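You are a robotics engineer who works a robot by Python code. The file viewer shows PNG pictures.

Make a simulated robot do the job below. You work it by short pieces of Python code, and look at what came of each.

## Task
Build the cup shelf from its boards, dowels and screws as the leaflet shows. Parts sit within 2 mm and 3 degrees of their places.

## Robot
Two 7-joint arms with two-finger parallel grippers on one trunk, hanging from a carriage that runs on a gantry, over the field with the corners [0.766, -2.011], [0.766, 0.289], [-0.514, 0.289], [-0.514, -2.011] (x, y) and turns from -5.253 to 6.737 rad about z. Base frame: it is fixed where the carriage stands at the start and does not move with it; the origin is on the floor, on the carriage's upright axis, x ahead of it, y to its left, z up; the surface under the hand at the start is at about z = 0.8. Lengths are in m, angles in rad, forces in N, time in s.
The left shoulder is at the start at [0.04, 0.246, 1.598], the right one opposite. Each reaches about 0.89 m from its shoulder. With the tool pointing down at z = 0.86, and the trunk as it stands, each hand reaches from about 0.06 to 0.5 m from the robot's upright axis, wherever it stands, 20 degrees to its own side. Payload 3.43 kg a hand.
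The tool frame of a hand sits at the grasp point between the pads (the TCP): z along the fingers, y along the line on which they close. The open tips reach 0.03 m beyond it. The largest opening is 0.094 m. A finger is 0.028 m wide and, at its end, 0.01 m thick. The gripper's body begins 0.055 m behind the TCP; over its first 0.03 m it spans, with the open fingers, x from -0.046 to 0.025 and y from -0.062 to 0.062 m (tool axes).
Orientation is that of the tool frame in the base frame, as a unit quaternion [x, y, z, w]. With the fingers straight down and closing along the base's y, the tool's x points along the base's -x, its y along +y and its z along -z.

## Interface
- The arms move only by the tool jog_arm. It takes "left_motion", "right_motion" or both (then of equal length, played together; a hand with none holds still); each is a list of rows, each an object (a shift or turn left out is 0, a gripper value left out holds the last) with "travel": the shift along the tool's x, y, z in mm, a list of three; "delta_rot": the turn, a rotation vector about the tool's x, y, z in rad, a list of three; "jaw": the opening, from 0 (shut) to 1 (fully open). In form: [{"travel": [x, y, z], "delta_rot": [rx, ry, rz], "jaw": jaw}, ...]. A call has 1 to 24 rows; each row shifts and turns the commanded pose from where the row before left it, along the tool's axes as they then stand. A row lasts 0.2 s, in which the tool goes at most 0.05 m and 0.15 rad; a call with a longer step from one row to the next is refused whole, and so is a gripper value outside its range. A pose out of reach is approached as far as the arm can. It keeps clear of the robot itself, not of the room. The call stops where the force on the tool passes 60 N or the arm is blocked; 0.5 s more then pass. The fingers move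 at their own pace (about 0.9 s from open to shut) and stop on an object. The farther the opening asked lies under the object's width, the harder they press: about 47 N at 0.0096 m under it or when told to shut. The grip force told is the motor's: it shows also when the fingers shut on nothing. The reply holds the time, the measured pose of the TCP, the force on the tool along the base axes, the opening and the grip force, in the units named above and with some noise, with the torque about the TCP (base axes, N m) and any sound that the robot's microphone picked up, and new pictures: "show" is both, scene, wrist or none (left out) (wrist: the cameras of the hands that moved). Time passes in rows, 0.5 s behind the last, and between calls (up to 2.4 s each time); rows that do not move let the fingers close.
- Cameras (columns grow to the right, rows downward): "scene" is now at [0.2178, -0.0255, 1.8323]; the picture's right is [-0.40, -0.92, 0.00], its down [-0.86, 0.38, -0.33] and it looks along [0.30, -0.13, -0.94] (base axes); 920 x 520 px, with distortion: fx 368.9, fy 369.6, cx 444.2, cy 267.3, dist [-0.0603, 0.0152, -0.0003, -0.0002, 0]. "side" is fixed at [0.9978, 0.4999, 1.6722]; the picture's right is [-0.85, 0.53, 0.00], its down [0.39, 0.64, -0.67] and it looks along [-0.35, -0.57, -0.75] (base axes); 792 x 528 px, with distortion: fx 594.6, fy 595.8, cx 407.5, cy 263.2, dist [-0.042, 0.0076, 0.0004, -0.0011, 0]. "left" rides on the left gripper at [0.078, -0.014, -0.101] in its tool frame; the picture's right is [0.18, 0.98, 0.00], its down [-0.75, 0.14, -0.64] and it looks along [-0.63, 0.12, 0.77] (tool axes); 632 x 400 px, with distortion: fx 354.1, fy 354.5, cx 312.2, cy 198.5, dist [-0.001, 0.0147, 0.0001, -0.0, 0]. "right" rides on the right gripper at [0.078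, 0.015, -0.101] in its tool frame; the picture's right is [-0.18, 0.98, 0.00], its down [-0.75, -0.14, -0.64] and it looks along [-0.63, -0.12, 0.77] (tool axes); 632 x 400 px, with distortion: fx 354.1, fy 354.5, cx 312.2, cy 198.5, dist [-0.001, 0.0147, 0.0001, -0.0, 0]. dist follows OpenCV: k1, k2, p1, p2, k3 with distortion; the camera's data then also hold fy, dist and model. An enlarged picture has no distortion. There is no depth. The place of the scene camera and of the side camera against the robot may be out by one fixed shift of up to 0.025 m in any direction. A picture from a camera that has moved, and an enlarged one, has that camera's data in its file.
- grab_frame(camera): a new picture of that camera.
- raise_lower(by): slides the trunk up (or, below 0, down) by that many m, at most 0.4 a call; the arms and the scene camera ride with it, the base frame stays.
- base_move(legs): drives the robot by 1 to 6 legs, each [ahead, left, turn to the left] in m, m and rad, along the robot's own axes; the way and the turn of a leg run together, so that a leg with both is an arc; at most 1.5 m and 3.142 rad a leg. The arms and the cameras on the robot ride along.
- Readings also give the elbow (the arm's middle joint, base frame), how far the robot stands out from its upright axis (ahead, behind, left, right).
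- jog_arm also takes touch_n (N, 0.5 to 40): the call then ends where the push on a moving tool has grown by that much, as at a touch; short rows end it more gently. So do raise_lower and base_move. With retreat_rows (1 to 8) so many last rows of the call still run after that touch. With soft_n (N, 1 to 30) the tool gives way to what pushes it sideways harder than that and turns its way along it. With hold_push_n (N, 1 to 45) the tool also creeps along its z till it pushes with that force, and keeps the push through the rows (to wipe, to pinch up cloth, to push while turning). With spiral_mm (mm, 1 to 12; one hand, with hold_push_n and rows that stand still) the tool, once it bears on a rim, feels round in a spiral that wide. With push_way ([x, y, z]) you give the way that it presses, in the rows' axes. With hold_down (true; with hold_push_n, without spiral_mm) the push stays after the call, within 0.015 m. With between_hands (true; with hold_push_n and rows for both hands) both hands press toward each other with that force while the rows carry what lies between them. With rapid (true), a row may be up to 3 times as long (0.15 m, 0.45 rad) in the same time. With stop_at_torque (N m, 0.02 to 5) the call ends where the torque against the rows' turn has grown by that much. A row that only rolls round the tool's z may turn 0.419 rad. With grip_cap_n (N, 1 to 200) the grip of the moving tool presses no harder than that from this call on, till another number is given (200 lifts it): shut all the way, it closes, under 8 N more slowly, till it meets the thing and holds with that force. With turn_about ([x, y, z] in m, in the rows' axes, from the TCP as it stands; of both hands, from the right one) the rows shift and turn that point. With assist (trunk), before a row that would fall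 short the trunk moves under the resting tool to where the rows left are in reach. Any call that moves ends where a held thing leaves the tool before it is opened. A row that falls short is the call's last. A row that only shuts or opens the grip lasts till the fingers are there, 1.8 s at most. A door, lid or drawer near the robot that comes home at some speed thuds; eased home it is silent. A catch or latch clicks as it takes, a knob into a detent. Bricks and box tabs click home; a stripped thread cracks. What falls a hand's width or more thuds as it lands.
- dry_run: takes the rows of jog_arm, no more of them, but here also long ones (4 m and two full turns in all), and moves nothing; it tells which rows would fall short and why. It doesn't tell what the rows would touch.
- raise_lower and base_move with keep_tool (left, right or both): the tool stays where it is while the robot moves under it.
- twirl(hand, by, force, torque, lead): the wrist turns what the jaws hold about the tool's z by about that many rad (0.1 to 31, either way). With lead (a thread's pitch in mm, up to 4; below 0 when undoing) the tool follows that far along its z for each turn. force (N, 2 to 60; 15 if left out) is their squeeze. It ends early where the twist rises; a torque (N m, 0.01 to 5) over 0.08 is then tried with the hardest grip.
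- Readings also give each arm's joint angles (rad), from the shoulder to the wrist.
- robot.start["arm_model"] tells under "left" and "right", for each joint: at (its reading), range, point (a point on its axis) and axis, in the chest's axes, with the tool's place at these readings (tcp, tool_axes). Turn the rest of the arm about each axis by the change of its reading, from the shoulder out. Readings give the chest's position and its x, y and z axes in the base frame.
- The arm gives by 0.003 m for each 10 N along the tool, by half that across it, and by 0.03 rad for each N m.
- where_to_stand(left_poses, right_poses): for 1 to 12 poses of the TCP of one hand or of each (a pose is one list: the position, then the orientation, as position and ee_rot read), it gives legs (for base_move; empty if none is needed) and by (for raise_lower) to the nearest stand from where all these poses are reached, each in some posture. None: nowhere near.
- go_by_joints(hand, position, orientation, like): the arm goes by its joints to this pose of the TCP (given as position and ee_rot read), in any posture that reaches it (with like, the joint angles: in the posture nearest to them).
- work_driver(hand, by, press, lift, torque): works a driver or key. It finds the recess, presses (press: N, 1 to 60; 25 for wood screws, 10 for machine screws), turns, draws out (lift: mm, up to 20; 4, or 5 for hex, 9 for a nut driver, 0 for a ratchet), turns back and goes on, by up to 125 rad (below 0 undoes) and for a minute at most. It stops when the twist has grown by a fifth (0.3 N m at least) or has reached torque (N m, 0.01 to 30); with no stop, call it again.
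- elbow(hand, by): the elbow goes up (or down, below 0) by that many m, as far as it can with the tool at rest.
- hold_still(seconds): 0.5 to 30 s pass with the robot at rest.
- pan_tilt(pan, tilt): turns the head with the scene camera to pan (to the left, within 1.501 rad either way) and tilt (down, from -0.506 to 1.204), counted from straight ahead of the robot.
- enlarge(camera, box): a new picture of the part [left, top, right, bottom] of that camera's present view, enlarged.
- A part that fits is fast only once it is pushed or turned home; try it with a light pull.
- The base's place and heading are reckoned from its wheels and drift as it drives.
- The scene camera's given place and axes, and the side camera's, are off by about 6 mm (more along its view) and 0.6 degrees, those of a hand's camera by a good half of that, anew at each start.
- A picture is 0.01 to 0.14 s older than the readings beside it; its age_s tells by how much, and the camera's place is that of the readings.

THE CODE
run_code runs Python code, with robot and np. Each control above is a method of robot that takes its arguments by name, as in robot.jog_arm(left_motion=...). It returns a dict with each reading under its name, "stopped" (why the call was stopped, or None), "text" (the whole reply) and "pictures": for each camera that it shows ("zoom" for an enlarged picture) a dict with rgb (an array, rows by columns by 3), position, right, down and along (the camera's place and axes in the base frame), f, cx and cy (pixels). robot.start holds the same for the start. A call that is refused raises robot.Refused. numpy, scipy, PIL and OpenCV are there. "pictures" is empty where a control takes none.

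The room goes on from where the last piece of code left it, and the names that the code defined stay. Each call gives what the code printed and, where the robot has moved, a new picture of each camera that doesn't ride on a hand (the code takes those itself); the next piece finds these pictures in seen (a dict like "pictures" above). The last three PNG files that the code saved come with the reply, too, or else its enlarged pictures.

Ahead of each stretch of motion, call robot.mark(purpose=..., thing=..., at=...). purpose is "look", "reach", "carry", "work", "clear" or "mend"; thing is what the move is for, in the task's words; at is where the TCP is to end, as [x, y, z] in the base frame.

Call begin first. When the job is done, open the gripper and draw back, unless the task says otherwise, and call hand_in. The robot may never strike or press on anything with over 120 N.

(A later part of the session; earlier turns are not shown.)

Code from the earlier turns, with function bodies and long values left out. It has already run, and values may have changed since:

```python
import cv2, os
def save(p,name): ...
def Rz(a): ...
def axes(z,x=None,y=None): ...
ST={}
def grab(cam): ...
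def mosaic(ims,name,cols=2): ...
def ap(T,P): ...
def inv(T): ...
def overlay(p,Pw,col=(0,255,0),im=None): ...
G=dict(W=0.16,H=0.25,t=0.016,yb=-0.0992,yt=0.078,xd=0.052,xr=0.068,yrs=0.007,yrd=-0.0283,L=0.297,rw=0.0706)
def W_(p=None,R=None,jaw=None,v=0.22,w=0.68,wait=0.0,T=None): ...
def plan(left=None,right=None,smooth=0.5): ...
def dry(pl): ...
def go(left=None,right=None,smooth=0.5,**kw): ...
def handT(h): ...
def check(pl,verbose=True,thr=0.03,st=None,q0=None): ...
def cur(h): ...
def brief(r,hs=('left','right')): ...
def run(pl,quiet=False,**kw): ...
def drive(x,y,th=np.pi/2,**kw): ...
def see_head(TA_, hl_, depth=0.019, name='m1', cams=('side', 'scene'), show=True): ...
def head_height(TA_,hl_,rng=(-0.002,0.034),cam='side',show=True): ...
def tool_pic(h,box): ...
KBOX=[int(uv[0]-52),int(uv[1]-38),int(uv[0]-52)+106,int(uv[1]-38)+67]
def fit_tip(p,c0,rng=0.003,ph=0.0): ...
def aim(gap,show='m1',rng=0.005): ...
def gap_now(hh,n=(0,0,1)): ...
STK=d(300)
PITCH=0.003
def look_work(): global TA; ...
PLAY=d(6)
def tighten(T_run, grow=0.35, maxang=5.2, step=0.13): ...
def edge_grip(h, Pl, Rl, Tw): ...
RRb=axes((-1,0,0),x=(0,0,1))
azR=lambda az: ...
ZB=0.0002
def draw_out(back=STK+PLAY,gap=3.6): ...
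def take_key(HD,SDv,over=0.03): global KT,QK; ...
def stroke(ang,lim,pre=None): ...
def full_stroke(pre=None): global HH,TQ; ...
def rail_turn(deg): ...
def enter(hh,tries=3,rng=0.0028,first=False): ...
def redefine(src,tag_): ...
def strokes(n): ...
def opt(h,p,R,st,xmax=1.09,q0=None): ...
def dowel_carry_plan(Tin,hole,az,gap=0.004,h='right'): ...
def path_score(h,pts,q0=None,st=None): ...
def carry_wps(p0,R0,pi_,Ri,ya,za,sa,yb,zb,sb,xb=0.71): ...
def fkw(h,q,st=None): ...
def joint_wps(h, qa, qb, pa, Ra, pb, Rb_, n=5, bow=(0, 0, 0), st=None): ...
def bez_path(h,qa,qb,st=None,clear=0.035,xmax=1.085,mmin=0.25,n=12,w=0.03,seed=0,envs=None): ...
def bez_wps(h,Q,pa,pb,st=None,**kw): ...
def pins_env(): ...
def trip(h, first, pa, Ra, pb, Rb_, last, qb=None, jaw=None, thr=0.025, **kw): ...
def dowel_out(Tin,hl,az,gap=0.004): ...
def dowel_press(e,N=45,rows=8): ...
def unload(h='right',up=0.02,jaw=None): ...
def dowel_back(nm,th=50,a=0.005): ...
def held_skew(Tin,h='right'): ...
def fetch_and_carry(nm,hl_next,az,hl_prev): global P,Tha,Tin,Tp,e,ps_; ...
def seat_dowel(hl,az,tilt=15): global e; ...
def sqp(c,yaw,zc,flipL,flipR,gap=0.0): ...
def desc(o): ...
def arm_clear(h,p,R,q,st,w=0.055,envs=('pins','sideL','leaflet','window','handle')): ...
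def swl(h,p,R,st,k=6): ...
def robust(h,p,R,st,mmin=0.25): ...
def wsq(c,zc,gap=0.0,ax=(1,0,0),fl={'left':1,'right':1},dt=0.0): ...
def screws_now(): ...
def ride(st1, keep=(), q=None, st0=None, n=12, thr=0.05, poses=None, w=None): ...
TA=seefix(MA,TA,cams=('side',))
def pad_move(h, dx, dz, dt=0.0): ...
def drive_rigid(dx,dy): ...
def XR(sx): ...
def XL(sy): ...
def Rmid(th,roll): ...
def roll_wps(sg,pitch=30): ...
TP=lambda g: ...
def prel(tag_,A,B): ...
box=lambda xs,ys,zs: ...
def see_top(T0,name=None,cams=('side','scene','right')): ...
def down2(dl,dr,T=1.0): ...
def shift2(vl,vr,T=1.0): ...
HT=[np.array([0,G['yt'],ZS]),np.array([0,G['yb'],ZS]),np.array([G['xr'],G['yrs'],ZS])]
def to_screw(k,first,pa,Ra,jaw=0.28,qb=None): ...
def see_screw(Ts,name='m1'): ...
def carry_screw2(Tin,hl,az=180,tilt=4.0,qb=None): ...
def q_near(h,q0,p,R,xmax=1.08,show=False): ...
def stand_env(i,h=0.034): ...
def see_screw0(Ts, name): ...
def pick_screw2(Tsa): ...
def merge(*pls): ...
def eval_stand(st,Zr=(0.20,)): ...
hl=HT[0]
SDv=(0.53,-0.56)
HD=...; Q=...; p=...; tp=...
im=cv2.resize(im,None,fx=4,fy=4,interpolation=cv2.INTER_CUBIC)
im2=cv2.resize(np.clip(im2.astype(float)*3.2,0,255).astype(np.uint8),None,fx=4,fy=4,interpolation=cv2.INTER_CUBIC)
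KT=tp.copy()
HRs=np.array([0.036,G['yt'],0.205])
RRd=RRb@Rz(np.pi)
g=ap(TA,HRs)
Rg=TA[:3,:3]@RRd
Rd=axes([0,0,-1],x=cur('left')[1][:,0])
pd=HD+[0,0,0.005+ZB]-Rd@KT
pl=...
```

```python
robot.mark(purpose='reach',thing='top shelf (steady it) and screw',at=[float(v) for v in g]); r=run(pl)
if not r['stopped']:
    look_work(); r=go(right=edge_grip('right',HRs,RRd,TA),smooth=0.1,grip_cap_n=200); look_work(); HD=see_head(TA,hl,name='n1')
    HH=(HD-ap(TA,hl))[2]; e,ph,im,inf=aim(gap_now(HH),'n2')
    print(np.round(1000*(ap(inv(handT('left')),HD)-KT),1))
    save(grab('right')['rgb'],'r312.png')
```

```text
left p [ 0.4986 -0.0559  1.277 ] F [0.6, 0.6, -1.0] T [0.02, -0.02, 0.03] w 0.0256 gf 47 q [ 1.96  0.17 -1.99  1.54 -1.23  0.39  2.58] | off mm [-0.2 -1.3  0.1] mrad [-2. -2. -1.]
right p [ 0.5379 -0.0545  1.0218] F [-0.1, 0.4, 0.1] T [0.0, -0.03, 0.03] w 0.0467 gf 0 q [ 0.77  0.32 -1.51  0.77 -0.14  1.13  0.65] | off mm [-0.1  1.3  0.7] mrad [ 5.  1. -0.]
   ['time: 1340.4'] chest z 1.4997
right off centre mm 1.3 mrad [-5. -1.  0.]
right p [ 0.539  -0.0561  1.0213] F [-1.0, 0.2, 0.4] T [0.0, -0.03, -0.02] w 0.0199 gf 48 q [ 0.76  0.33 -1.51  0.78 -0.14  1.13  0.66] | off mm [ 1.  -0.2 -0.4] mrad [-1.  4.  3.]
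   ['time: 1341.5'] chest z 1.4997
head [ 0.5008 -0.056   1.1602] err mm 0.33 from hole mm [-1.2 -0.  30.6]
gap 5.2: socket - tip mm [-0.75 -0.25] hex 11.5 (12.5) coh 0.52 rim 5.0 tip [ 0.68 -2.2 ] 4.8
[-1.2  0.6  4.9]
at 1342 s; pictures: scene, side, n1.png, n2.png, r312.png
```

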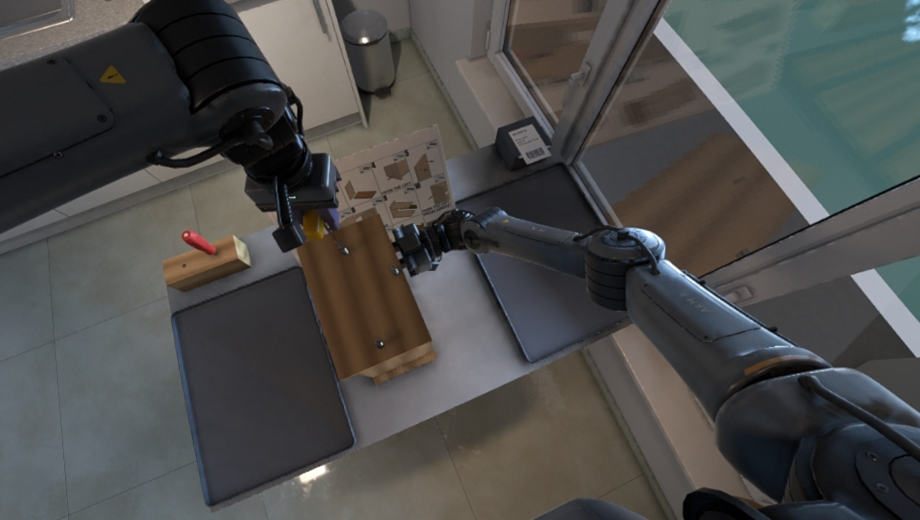

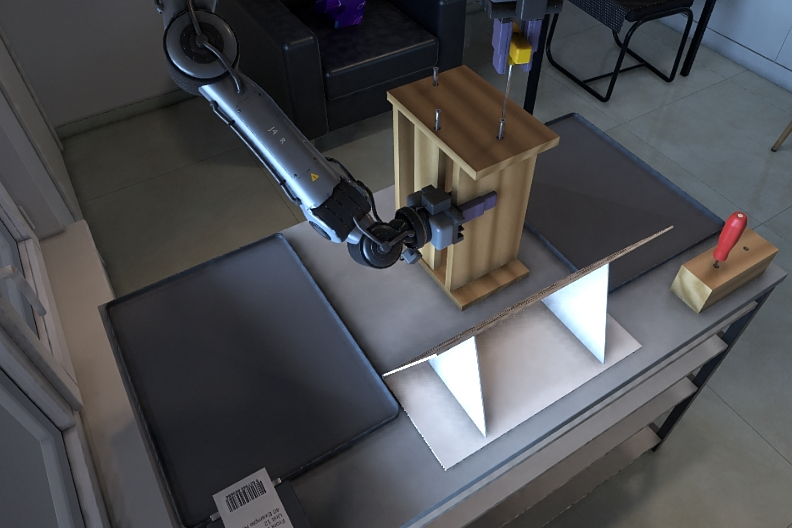

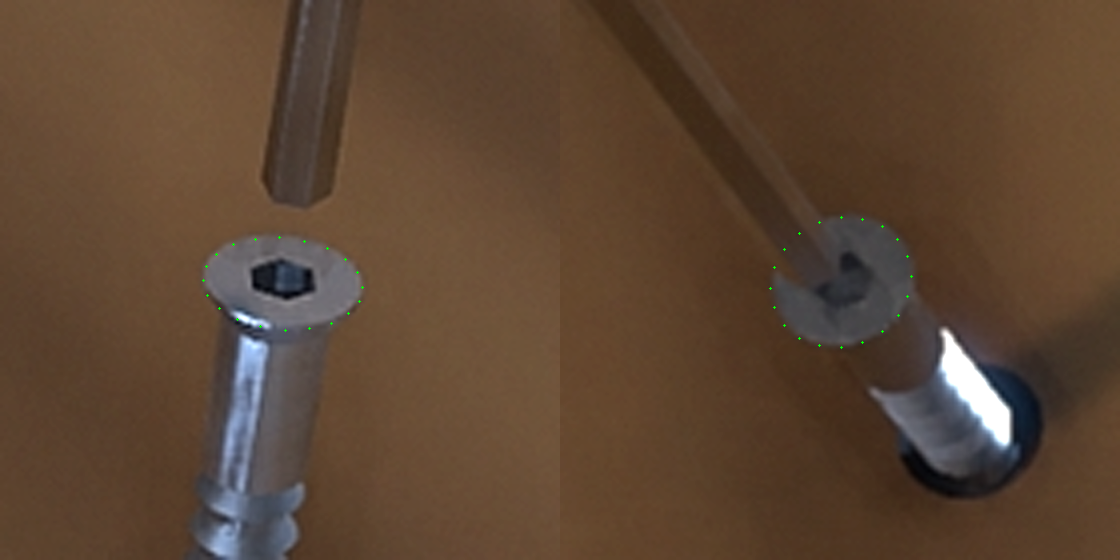

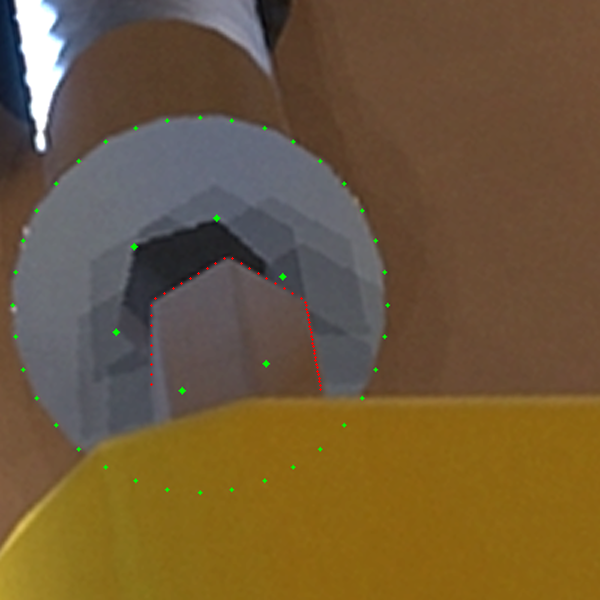

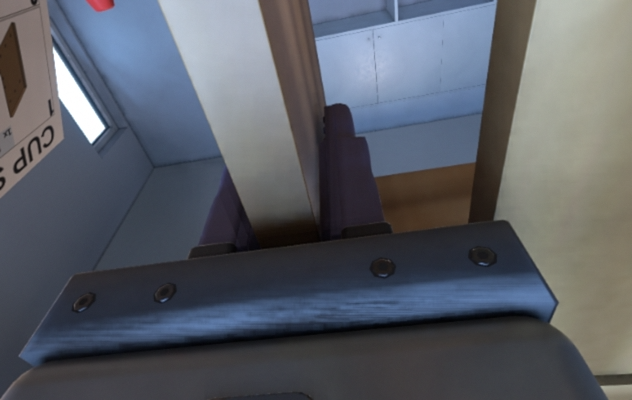

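```python
KT=inf['tp'].copy(); Cc=tool_pic('left',KBOX)['position']; KT=Cc+(KT-Cc)*((KT[2]-0.0011-Cc[2])/(KT[2]-Cc[2])); print(KT*1000)
PRESS=24; TQ=0.2; DL=[]; EB=np.array([0.0001,0.0002]); HH=0.0307
robot.mark(purpose='work',thing='screw',at=[float(v) for v in ap(TA,hl)+[0,0,0.110]])
lean=(ap(TA,hl)-HD)*[1,1,0]; print(lean*1000)
ok=enter(HH,first=True); print(ok); brief(dict(text=''),['left'])
```

```text
[  1.0714  -2.2588 110.16  ]
[ 1.2451  0.0305 -0.    ]
gap 6.2: socket - tip mm [-1.15 -0.45] hex 11.8 (12.0) coh 0.52 rim 4.9 tip [ 0.99 -2.26] 4.6
gap 3.5: socket - tip mm [-1.5 -1.1] hex -0.2 (2.0) coh 0.64 rim 4.1 tip [ 1.03 -2.18] 4.8
gap 0.0: socket - tip mm [ 0.65 -0.95] hex -0.0 (-0.5) coh 0.76 rim 4.3 tip [ 1.07 -2.26] 0.0
   depth -0.5 F 11.1
gap 0.0: socket - tip mm [-1.   0.4] hex 26.4 (2.0) coh 0.23 rim 3.8 tip [ 1.07 -2.26] 0.0
   depth 3.0 F 7.8
True
left p [ 0.503  -0.0532  1.2677] F [0.1, 0.3, 7.8] T [0.02, -0.08, 0.02] w 0.0256 gf 47 q [ 1.96  0.15 -2.03  1.54 -1.18  0.4   2.39] | off mm [1.4 1.5 1.9] mrad [ 0. -2. -4.]
   [''] chest z 1.5
at 1346 s; pictures: scene, side, m1.png
```

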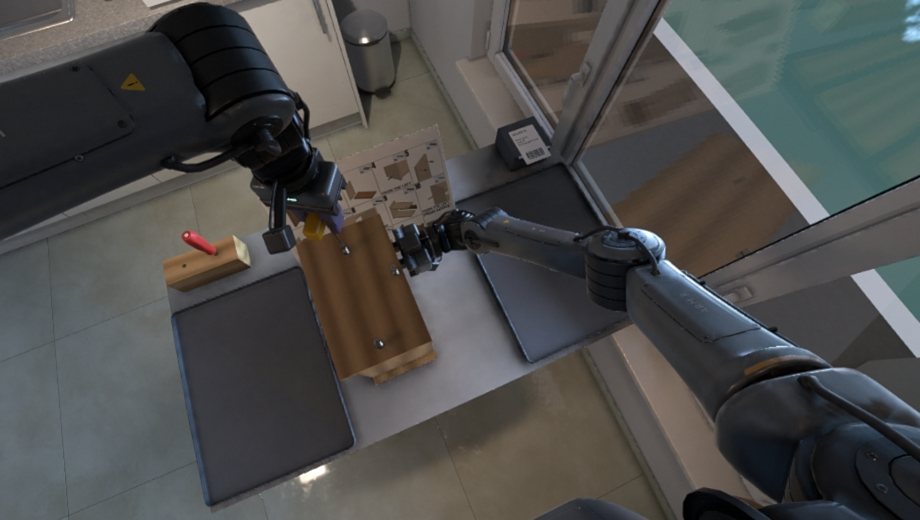

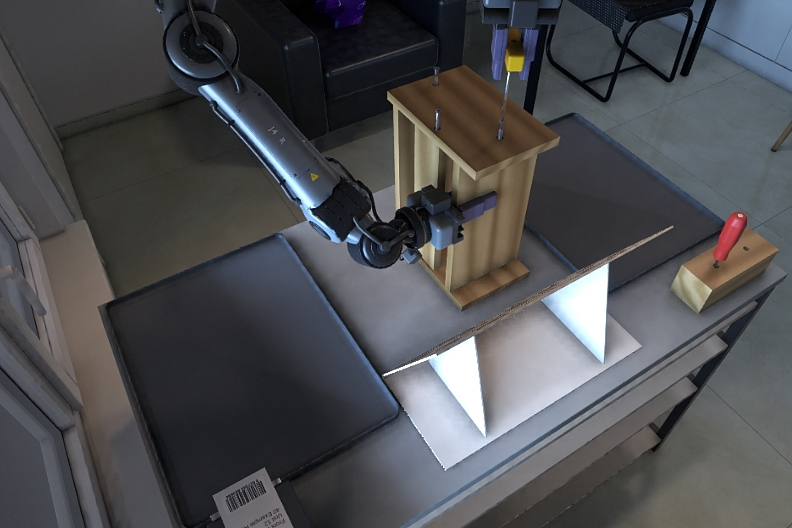

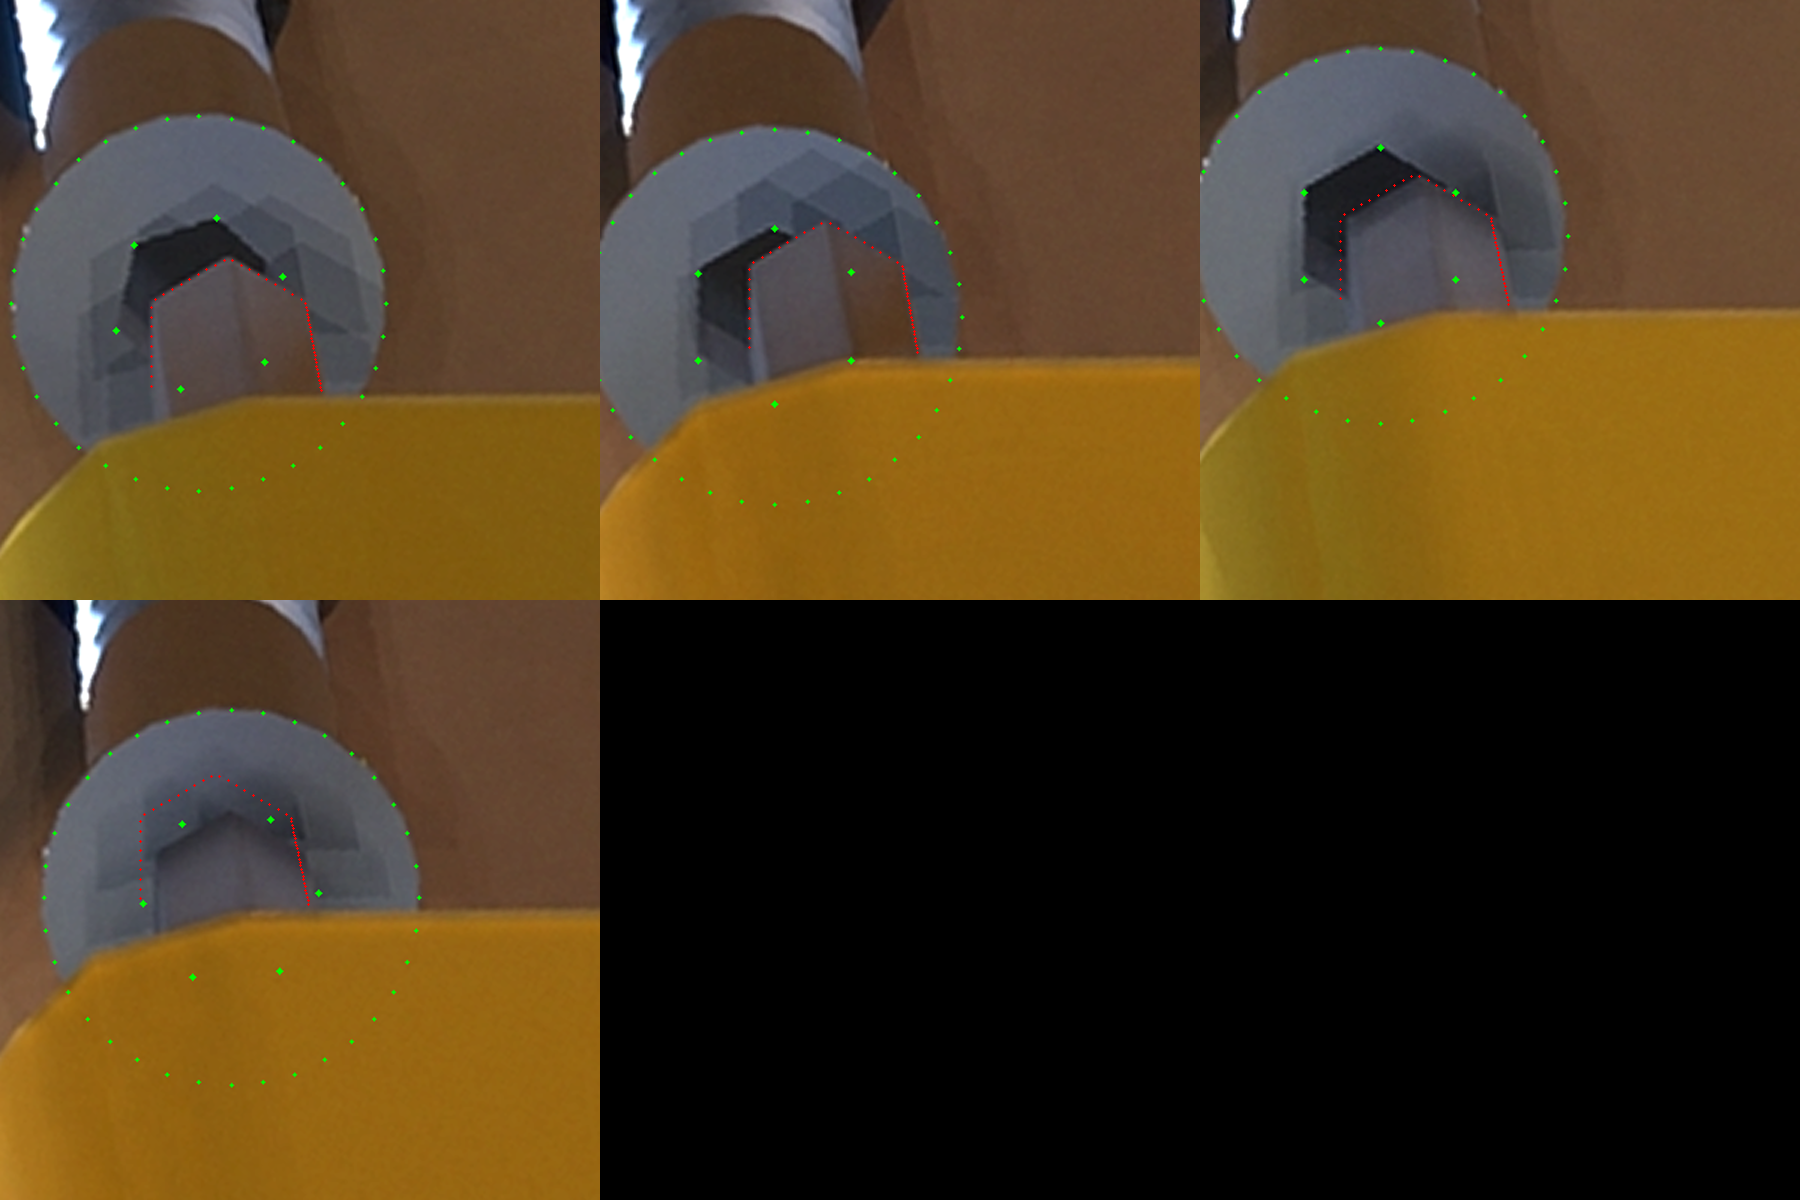

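```python
ok=full_stroke(0.7*lean); print(ok); PRESS=18; EB=np.array([0.00015,0.0003])
if ok:
    draw_out(); look_work(); HD=see_head(TA,hl,depth=0.05-HH,name='n1')
    p=tool_pic('left',KBOX); tp,Q,s3=fit_tip(p,KT[:2],0.003); print('tip',np.round(1000*tp,2),s3,np.round(KT*1000,2))
    mosaic([np.clip(overlay(p,tp+Q)*1.6,0,255).astype(np.uint8)],'n2',1)
```

```text
head stands 28.1 mm (side -0.0)
== t 1350 HH 28.3 F 14.9 T 0.24 w 0.0253 q7 -2.55 None right [1.0, -2.8, -0.7] [0.07, 0.24, 0.02]
True
head [ 0.5023 -0.0557  1.1575] err mm 0.12 from hole mm [-0.4 -0.  27.9]
tip [  0.87  -1.34 110.16] 4.899497 [  1.07  -2.02 110.16]
at 1353 s; pictures: scene, side, n1.png, n2.png
```

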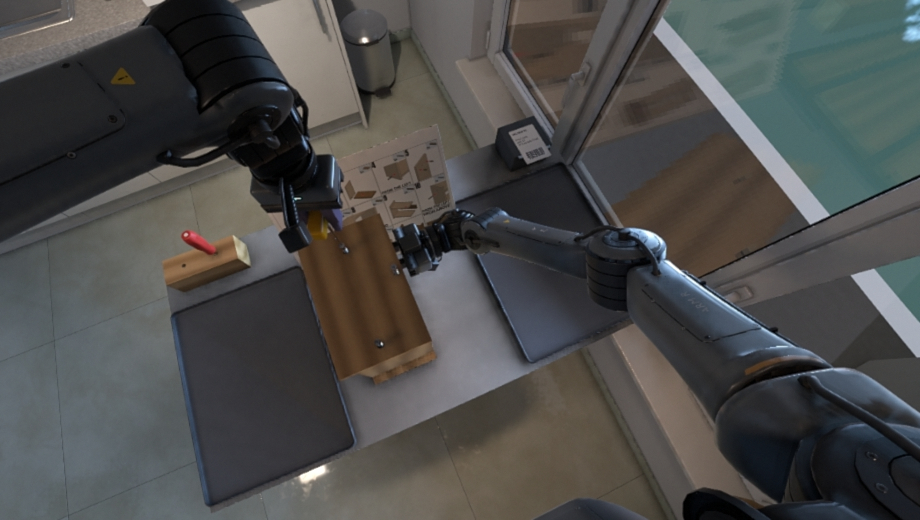

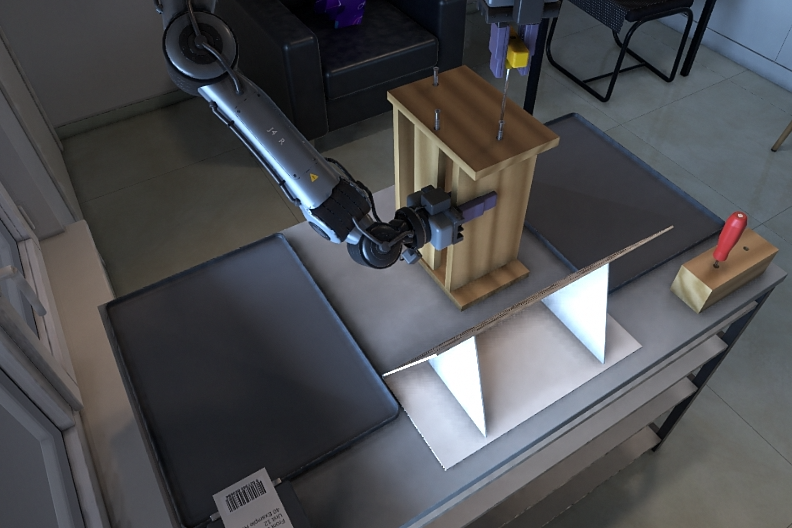

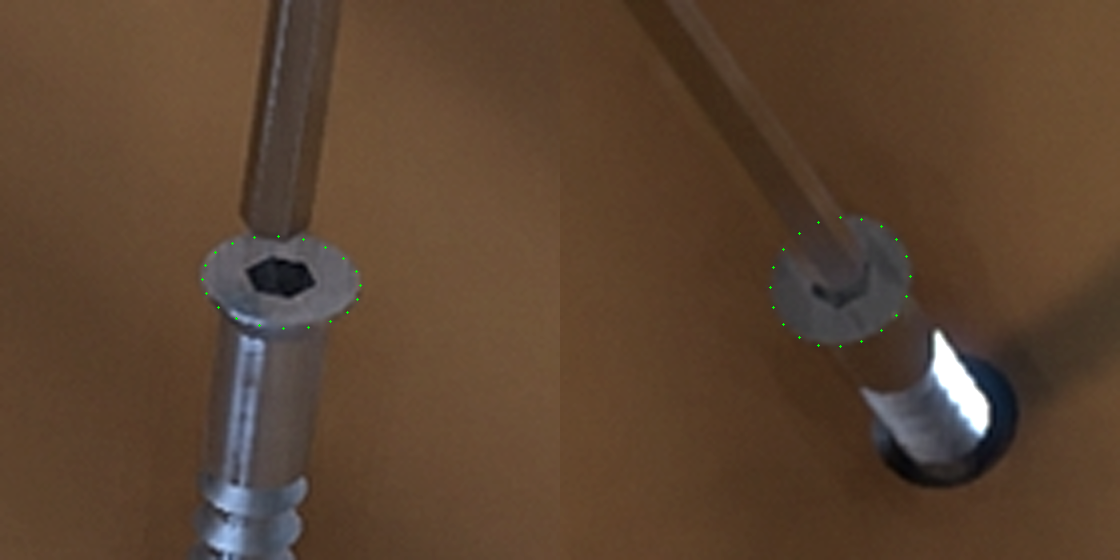

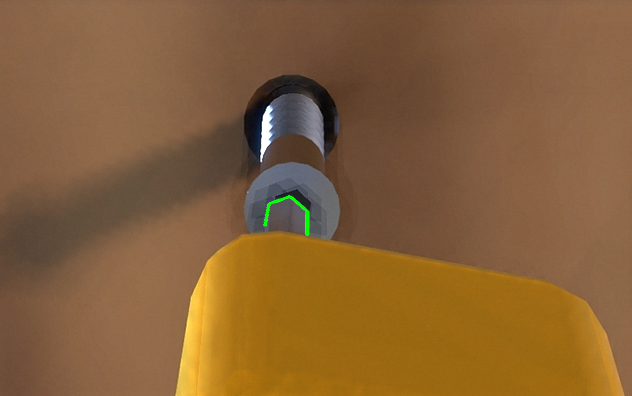

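```python
KT=tp.copy(); QK=Q
def retip(rng=0.0010):
    global KT
    p=tool_pic('left',KBOX); tp,Q,s3=fit_tip(p,KT[:2],rng)
    if s3>3.8 and np.abs(tp[:2]-KT[:2]).max()<rng*0.95: KT[:2]=tp[:2]
    print('   tip',np.round(1000*tp[:2],2),'%.1f'%s3)
def strokes(n):
    for k in range(n):
        if HH<0.0035: return True
        draw_out(); look_work(); retip()
        if not (enter(HH) and full_stroke()): print('halt'); return False
    return True
ok=enter(HH) and full_stroke()
if ok: ok=strokes(2)
print(ok)
```

```text
gap 3.5: socket - tip mm [-0.45  0.65] hex 1.5 (3.5) coh 0.67 rim 4.8 tip [ 0.83 -1.34] 4.9
gap 0.0: socket - tip mm [-1.    0.25] hex 22.6 (-3.0) coh 0.25 rim 3.7 tip [ 0.87 -1.34] 0.0
   depth 2.9 F 3.6
head stands 25.7 mm (side 0.3)
== t 1358 HH 25.7 F 17.1 T 0.31 w 0.0253 q7 -2.56 None right [0.9, -1.0, 0.6] [0.07, -0.14, -0.12]
   tip [ 0.71 -0.86] 3.9
gap 4.2: socket - tip mm [ 0.95 -0.65] hex 1.8 (1.5) coh 0.76 rim 5.1 tip [ 0.75 -0.86] 3.9
gap 0.0: socket - tip mm [-0.9  0.2] hex 0.0 (2.0) coh 0.00 rim 3.3 tip [ 0.71 -0.86] 0.0
   depth 3.7 F 0.5
head stands 23.5 mm (side 0.3)
== t 1366 HH 23.3 F 20.8 T 0.40 w 0.0253 q7 -2.54 None right [0.3, -1.1, 0.5] [0.09, -0.01, -0.17]
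   tip [ 0.51 -0.82] 4.0
gap 3.2: socket - tip mm [-0.   -0.25] hex 1.1 (0.5) coh 0.66 rim 4.8 tip [ 0.51 -0.82] 4.0
gap 0.0: socket - tip mm [-0.9  0.2] hex 22.1 (2.0) coh 0.59 rim 3.2 tip [ 0.51 -0.82] 0.0
   depth 3.9 F 1.8
head stands 20.9 mm (side 0.3)
== t 1375 HH 20.9 F 14.2 T 0.39 w 0.0258 q7 -2.53 None right [0.8, -0.7, -0.1] [0.02, -0.02, -0.39]
True
at 1375 s; pictures: scene, side, m1.png
```

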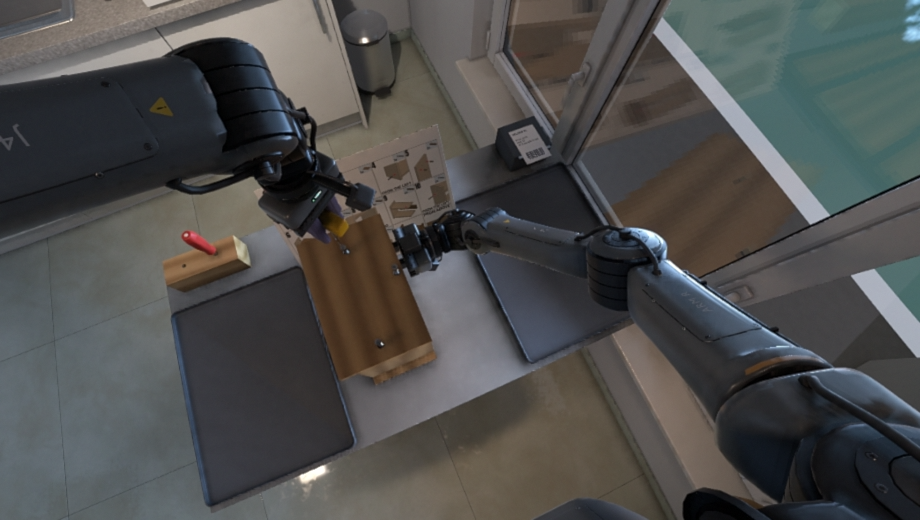

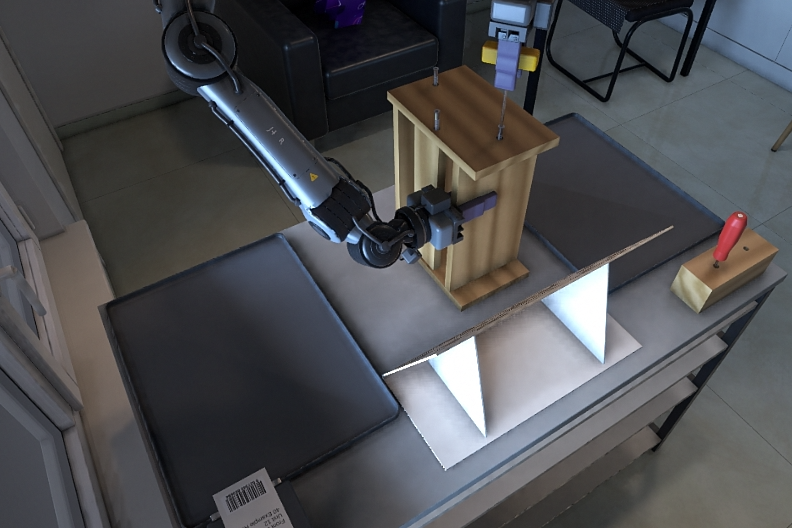

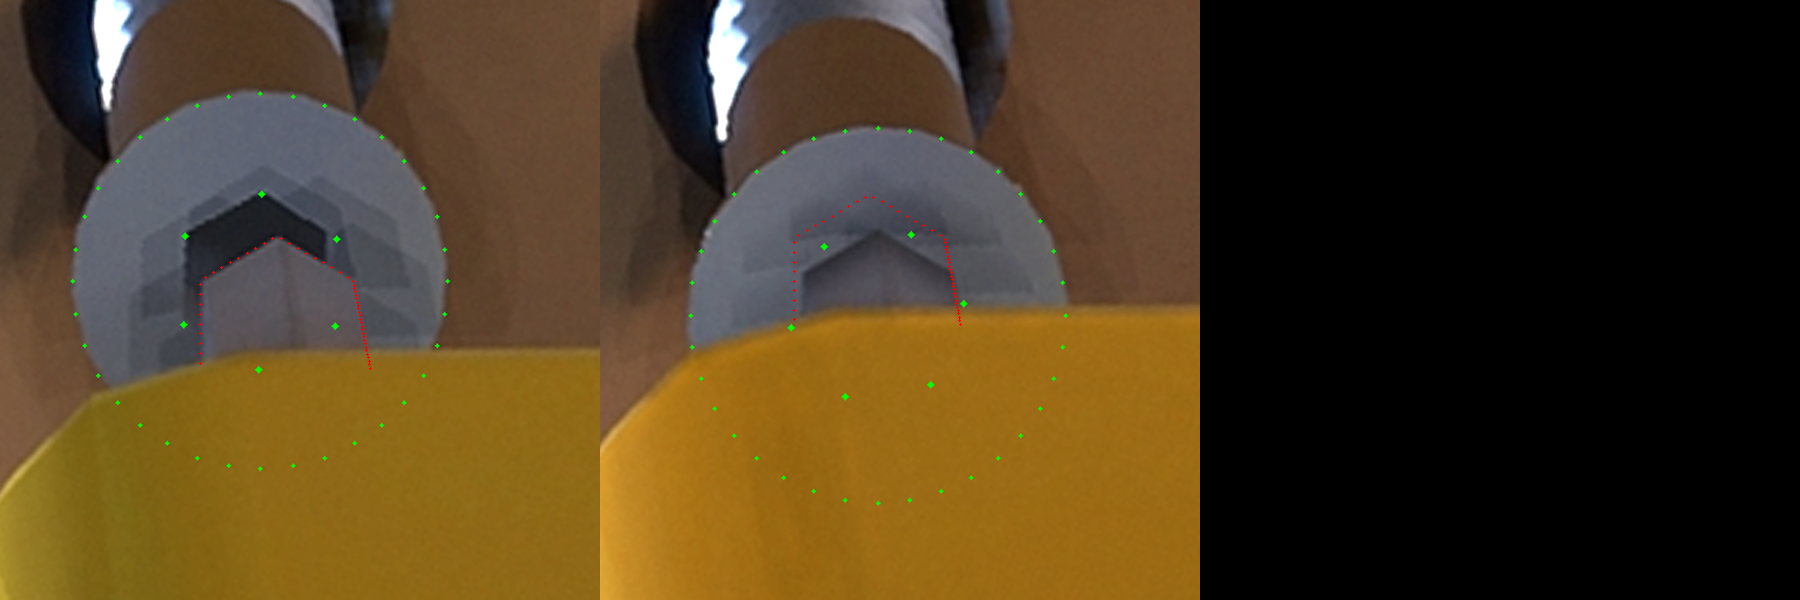

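```python
def shift_kt(dz):
    global KT
    KT=Cc+(KT-Cc)*((KT[2]+dz-Cc[2])/(KT[2]-Cc[2])); print('KT',np.round(KT*1000,2))
shift_kt(-0.0008)
def full_stroke(pre=None):
    global HH,TQ
    ang=STK+PLAY+np.clip(ST['left_joint angles'][6]-2.6,-0.3,0.3); lim=max(TQ,0.2+0.034*(28-HH*1000))+0.6
    r,F,TQ=stroke(ang,lim,pre); HH-=PITCH*(ang-PLAY)/2/np.pi; look_work(); hm,_=head_height(TA,hl,rng=(HH-0.003,HH+0.004)); DL.append((HH,hm,F,TQ))
    print('== t %.0f HH %.1f F %.1f T %.2f'%(ST['time'],HH*1000,F,TQ),'w',ST['left_grip_width'],'q7',np.round(ST['left_joint angles'][6],2),r['stopped'],'right',ST['right_wrist_force'],ST['right_wrist_torque'])
    ok=not r['stopped'] and abs(hm-HH)<0.0015
    if ok: HH+=0.4*(hm-HH)
    return ok
ok=strokes(4); print(ok)
```

```text
KT [  0.8   -0.79 109.36]
   tip [ 0.52 -0.79] 3.6
gap 2.9: socket - tip mm [0.6 0.3] hex 1.0 (2.5) coh 0.70 rim 5.1 tip [ 0.52 -0.79] 3.6
gap 0.0: socket - tip mm [-1.25  0.2 ] hex 0.0 (-0.5) coh 0.00 rim 3.1 tip [ 0.8  -0.79] 0.0
   depth 3.3 F 6.2
head stands 18.4 mm (side 0.3)
== t 1385 HH 18.4 F 14.2 T 0.53 w 0.0258 q7 -2.52 None right [0.1, -1.1, -0.3] [0.1, 0.0, -0.11]
   tip [ 0.52 -0.83] 4.2
gap 2.7: socket - tip mm [-0.2  -0.75] hex -0.3 (-0.5) coh 0.65 rim 4.3 tip [ 0.48 -0.83] 4.1
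gap 0.0: socket - tip mm [-0.95  0.25] hex 0.0 (0.5) coh 0.00 rim 3.2 tip [ 0.52 -0.83] 0.0
   depth 3.7 F 1.7
head stands 15.8 mm (side 0.3)
== t 1394 HH 15.8 F 14.4 T 0.62 w 0.0256 q7 -2.53 None right [1.2, -1.0, 0.6] [0.1, 0.62, 0.0]
   tip [ 0.4  -0.87] 4.2
gap 3.5: socket - tip mm [ 0.05 -0.05] hex 0.1 (1.5) coh 0.66 rim 5.0 tip [ 0.36 -0.87] 4.2
gap 0.0: socket - tip mm [-1.   0.2] hex 0.0 (3.5) coh 0.00 rim 3.4 tip [ 0.4  -0.87] 0.0
   depth 2.6 F 1.9
head stands 13.4 mm (side 0.3)
== t 1403 HH 13.4 F 13.7 T 0.21 w 0.0258 q7 -2.52 None right [1.5, -1.9, -0.1] [0.08, -0.3, -0.19]
   tip [ 0.28 -0.87] 4.1
gap 3.9: socket - tip mm [ 0.15 -0.65] hex 0.4 (2.0) coh 0.71 rim 5.1 tip [ 0.28 -0.87] 4.1
gap 0.0: socket - tip mm [-0.9   0.25] hex 0.0 (1.5) coh 0.00 rim 3.4 tip [ 0.28 -0.87] 0.0
   depth 4.3 F 3.5
head stands 10.9 mm (side 0.3)
== t 1414 HH 10.9 F 13.2 T 0.80 w 0.0255 q7 -2.54 None right [0.8, -3.2, 0.0] [0.09, -0.64, -0.28]
True
at 1414 s; pictures: scene, side, m1.png
```

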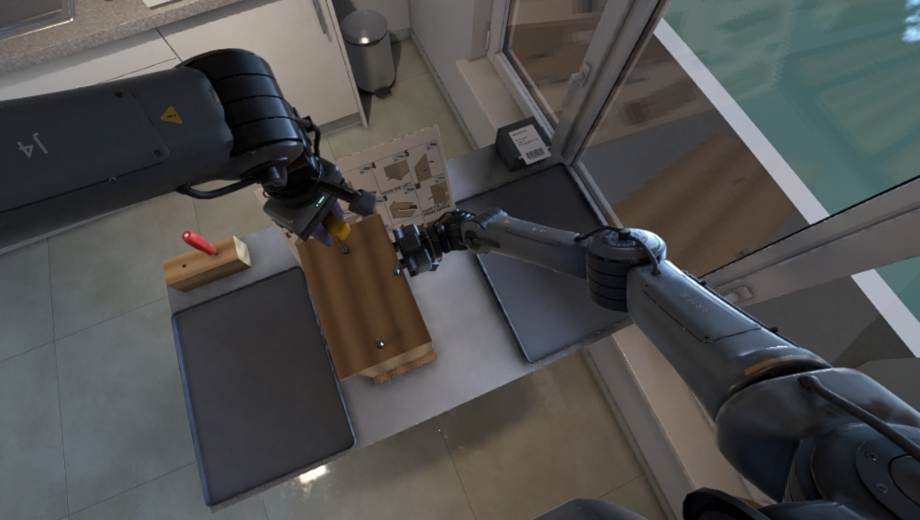

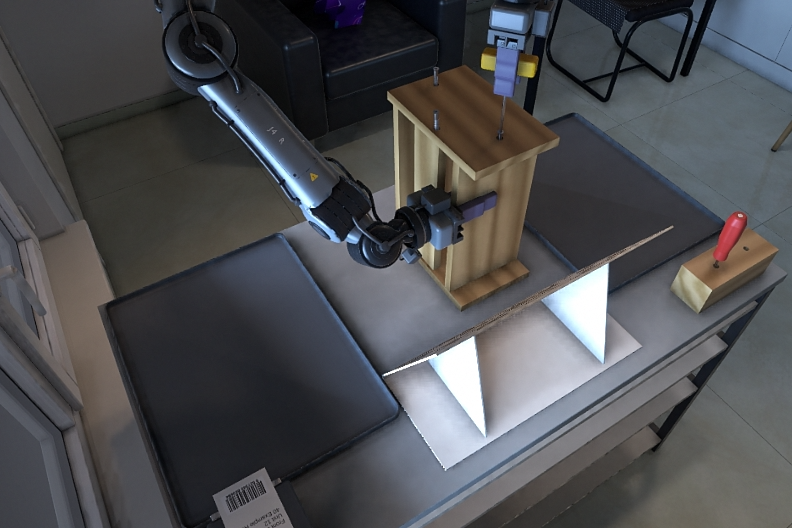

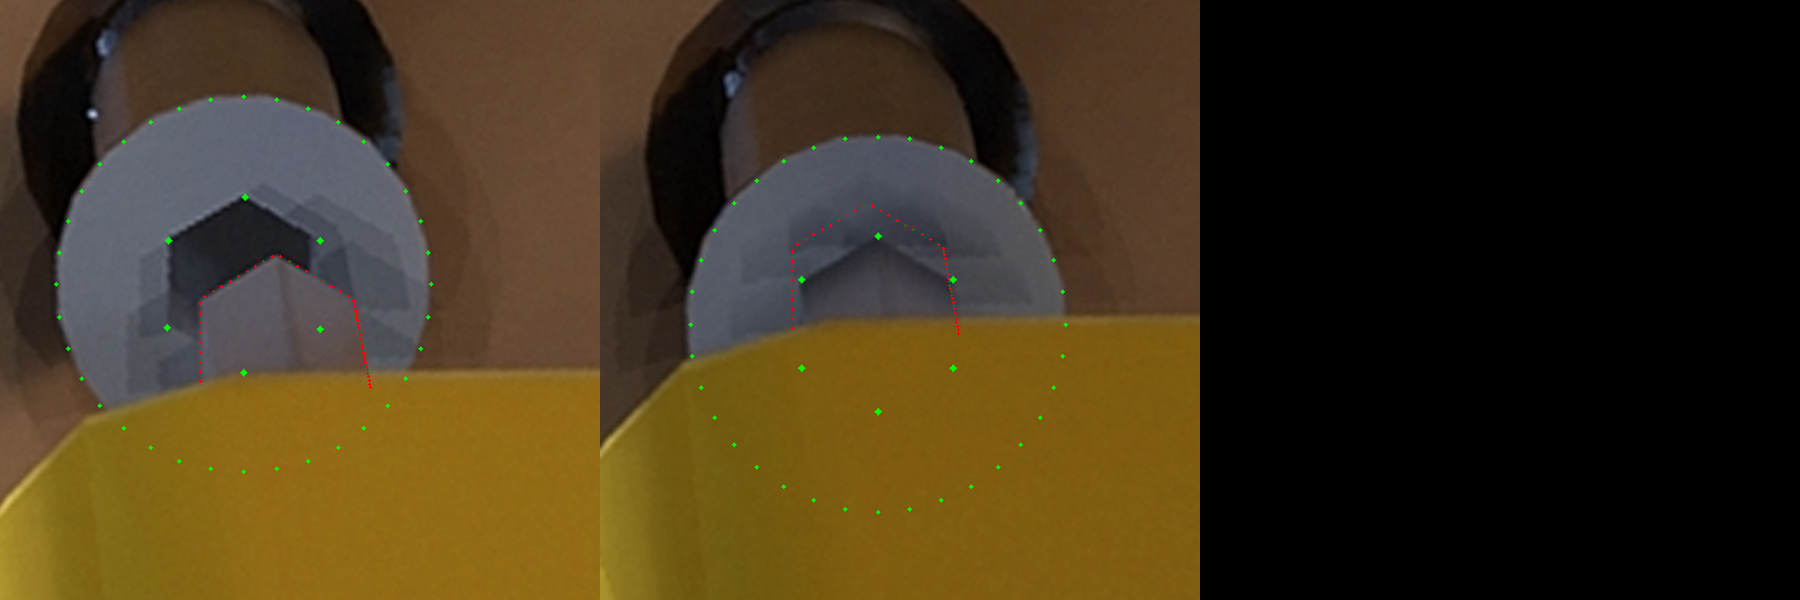

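```python
ok=strokes(3); print(ok,HH)
```

```text
tip [-0.   -0.99] 4.0
gap 3.1: socket - tip mm [-0.4  -0.65] hex -1.5 (-2.0) coh 0.60 rim 4.6 tip [ 0.04 -0.99] 4.0
gap 0.0: socket - tip mm [-0.9  0.2] hex 0.0 (3.5) coh 0.00 rim 3.5 tip [-0.   -0.99] 0.0
   depth 3.1 F 0.4
head stands 8.6 mm (side 0.3)
== t 1424 HH 8.4 F 17.2 T 0.67 w 0.0256 q7 -2.5 None right [0.7, -2.9, -0.8] [0.07, 0.29, -0.26]
   tip [ 0.56 -0.83] 3.8
gap 3.0: socket - tip mm [-0.55  0.4 ] hex 0.7 (-3.0) coh 0.49 rim 4.4 tip [ 0.04 -0.83] 3.8
gap 0.0: socket - tip mm [-0.9  0.3] hex 23.7 (2.5) coh 0.31 rim 3.2 tip [-0.   -0.91] 0.0
   depth 3.4 F -1.0
head stands 5.9 mm (side 0.3)
== t 1434 HH 5.9 F 15.7 T 0.97 w 0.0257 q7 -2.51 None right [0.6, -3.7, 0.3] [0.05, 0.05, -0.52]
   tip [-0.04 -0.71] 4.5
gap 2.7: socket - tip mm [ 0.15 -0.15] hex -0.2 (-2.0) coh 0.70 rim 5.3 tip [-0.04 -0.71] 4.3
gap 0.0: socket - tip mm [-0.65  0.1 ] hex 0.0 (-2.0) coh 0.00 rim 3.9 tip [-0.04 -0.71] 0.0
   depth 3.5 F -0.2
head stands 3.4 mm (side 0.3)
== t 1445 HH 3.4 F 13.8 T 1.02 w 0.0256 q7 -2.53 None right [0.4, -5.3, 3.8] [-0.02, -1.18, -1.03]
True 0.003429923956392551
at 1445 s; pictures: scene, side, m1.png
```

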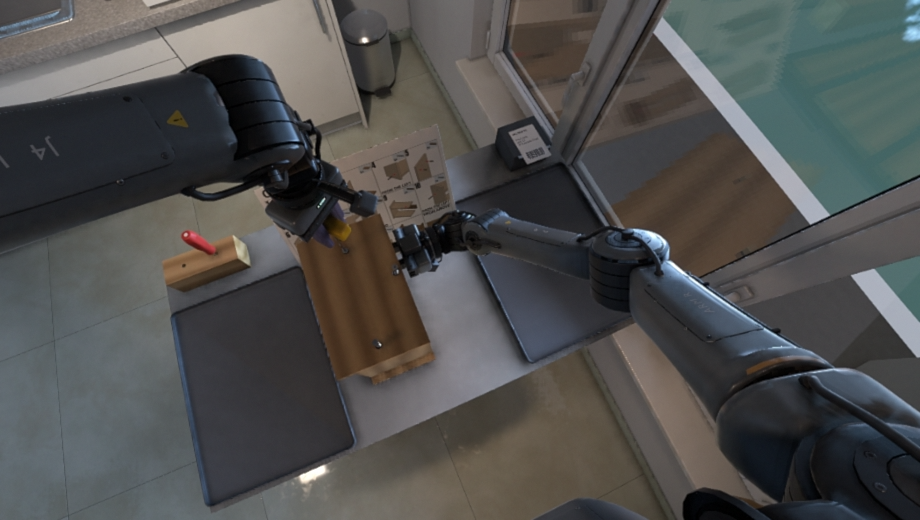

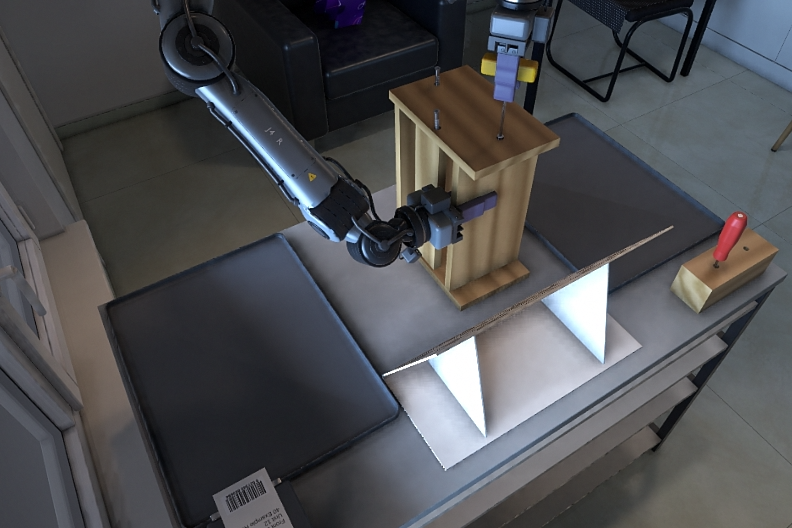

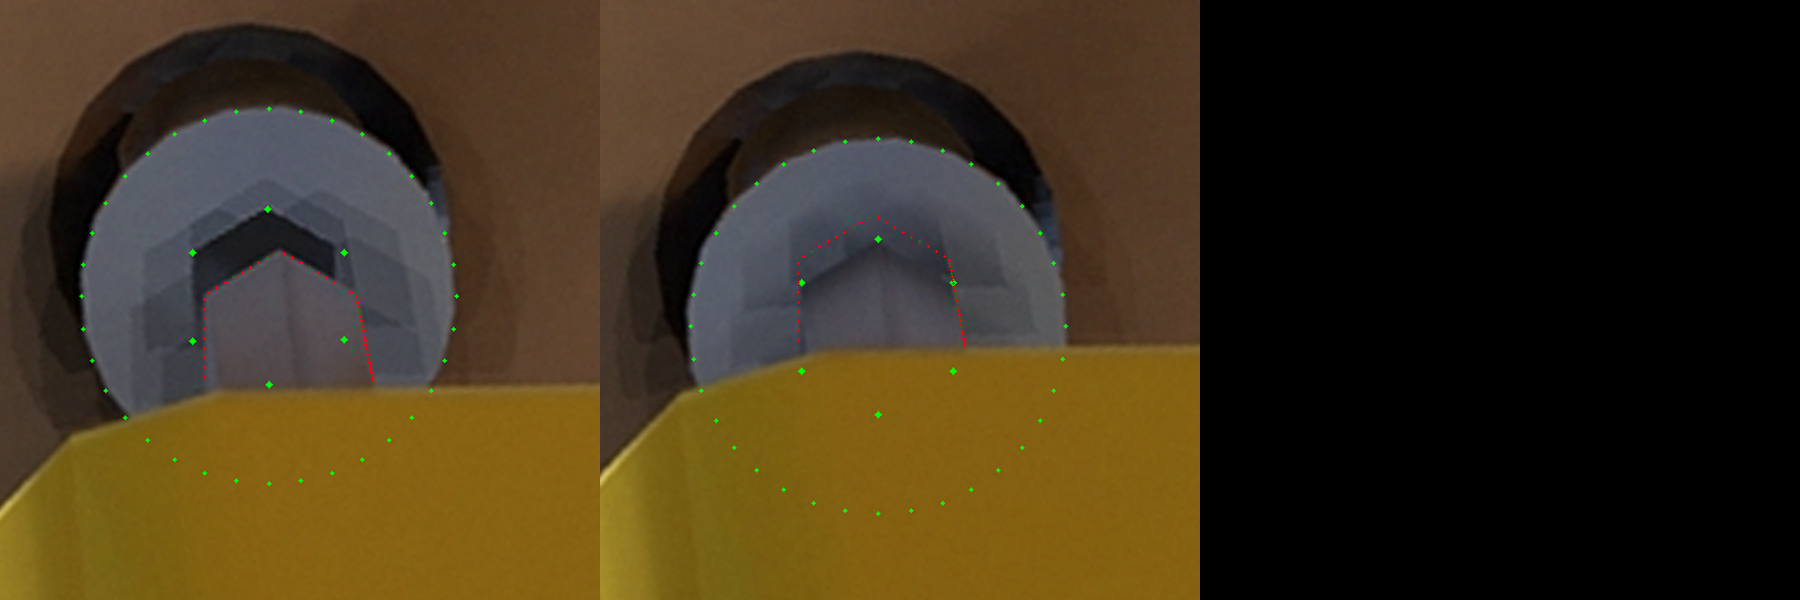

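```python
shift_kt(-0.0005)
def finish():
    global HH,TQ
    n=int(np.floor((HH-0.0006)/(PITCH/6)+0.2)); back=STK+PLAY; TQ=max(TQ,0.2+0.034*(28-HH*1000)-0.03)
    if n>=1:
        draw_out(); look_work(); retip()
        if not enter(HH): return False
        r,F,TQ=stroke(n*np.pi/3+PLAY,TQ+0.6); HH-=n*PITCH/6; look_work(); hm,im=head_height(TA,hl,rng=(HH-0.002,HH+0.003)); print('== HH %.1f F %.1f T %.2f'%(HH*1000,F,TQ),r['stopped'])
        if r['stopped']: return False
        back=n*np.pi/3+PLAY
    TQ=max(TQ,0.2+0.034*(28-HH*1000)-0.03)
    draw_out(back); look_work(); retip()
    if not enter(HH): return False
    ok,done=tighten(TQ+0.05); HH-=PITCH*(done-PLAY)/2/np.pi; look_work(); hm,im=head_height(TA,hl,rng=(-0.002,0.003)); save(im,'n1.png'); print(ok,done,HH); return ok
ok=finish(); brief(dict(text=''))
```

```text
KT [  0.14  -0.74 108.86]
   tip [-0.02 -0.82] 4.9
gap 3.1: socket - tip mm [-0.35 -1.25] hex -2.9 (-1.0) coh 0.65 rim 5.0 tip [-0.02 -0.82] 4.9
gap 0.0: socket - tip mm [-0.95  0.25] hex 0.0 (-1.5) coh 0.00 rim 3.9 tip [-0.02 -0.82] 0.0
   depth 3.9 F 0.3
head stands 0.7 mm (side -0.0)
== HH 0.9 F 14.2 T 0.94 None
   tip [-0.22 -0.94] 4.0
gap 3.4: socket - tip mm [ 1.05 -0.1 ] hex -1.0 (-0.5) coh 0.72 rim 5.4 tip [-0.22 -0.94] 4.1
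gap 0.0: socket - tip mm [-0.8   0.15] hex 8.8 (1.5) coh 0.46 rim 3.8 tip [-0.22 -0.94] 0.0
   depth 4.5 F -0.3
   wound up F 14.3 T 1.08
   turned 2.80 F -0.3 T -0.02 w 0.0260 ['stopped in row 22 (left hand): the torque grew by the amount asked; the commanded pose is now the measured one']
head stands -0.2 mm (side 0.3)
True 2.803905698302335 -0.0003588423991524965
left p [ 0.5021 -0.0553  1.2341] F [-0.5, 1.8, -0.3] T [0.13, 0.04, -0.02] w 0.0260 gf 47 q [ 2.03  0.07 -2.25  1.58 -0.93  0.45  0.05] | off mm [0. 0. 0.] mrad [0. 0. 0.]
right p [ 0.5382 -0.056   1.0217] F [-0.8, -2.3, 3.0] T [0.01, -1.16, -0.63] w 0.0201 gf 47 q [ 0.74  0.34 -1.48  0.81 -0.13  1.08  0.65] | off mm [-0.1  0.   0.1] mrad [ -0.   4. -36.]
   [''] chest z 1.4999
at 1469 s; pictures: scene, side, m1.png, n1.png
```

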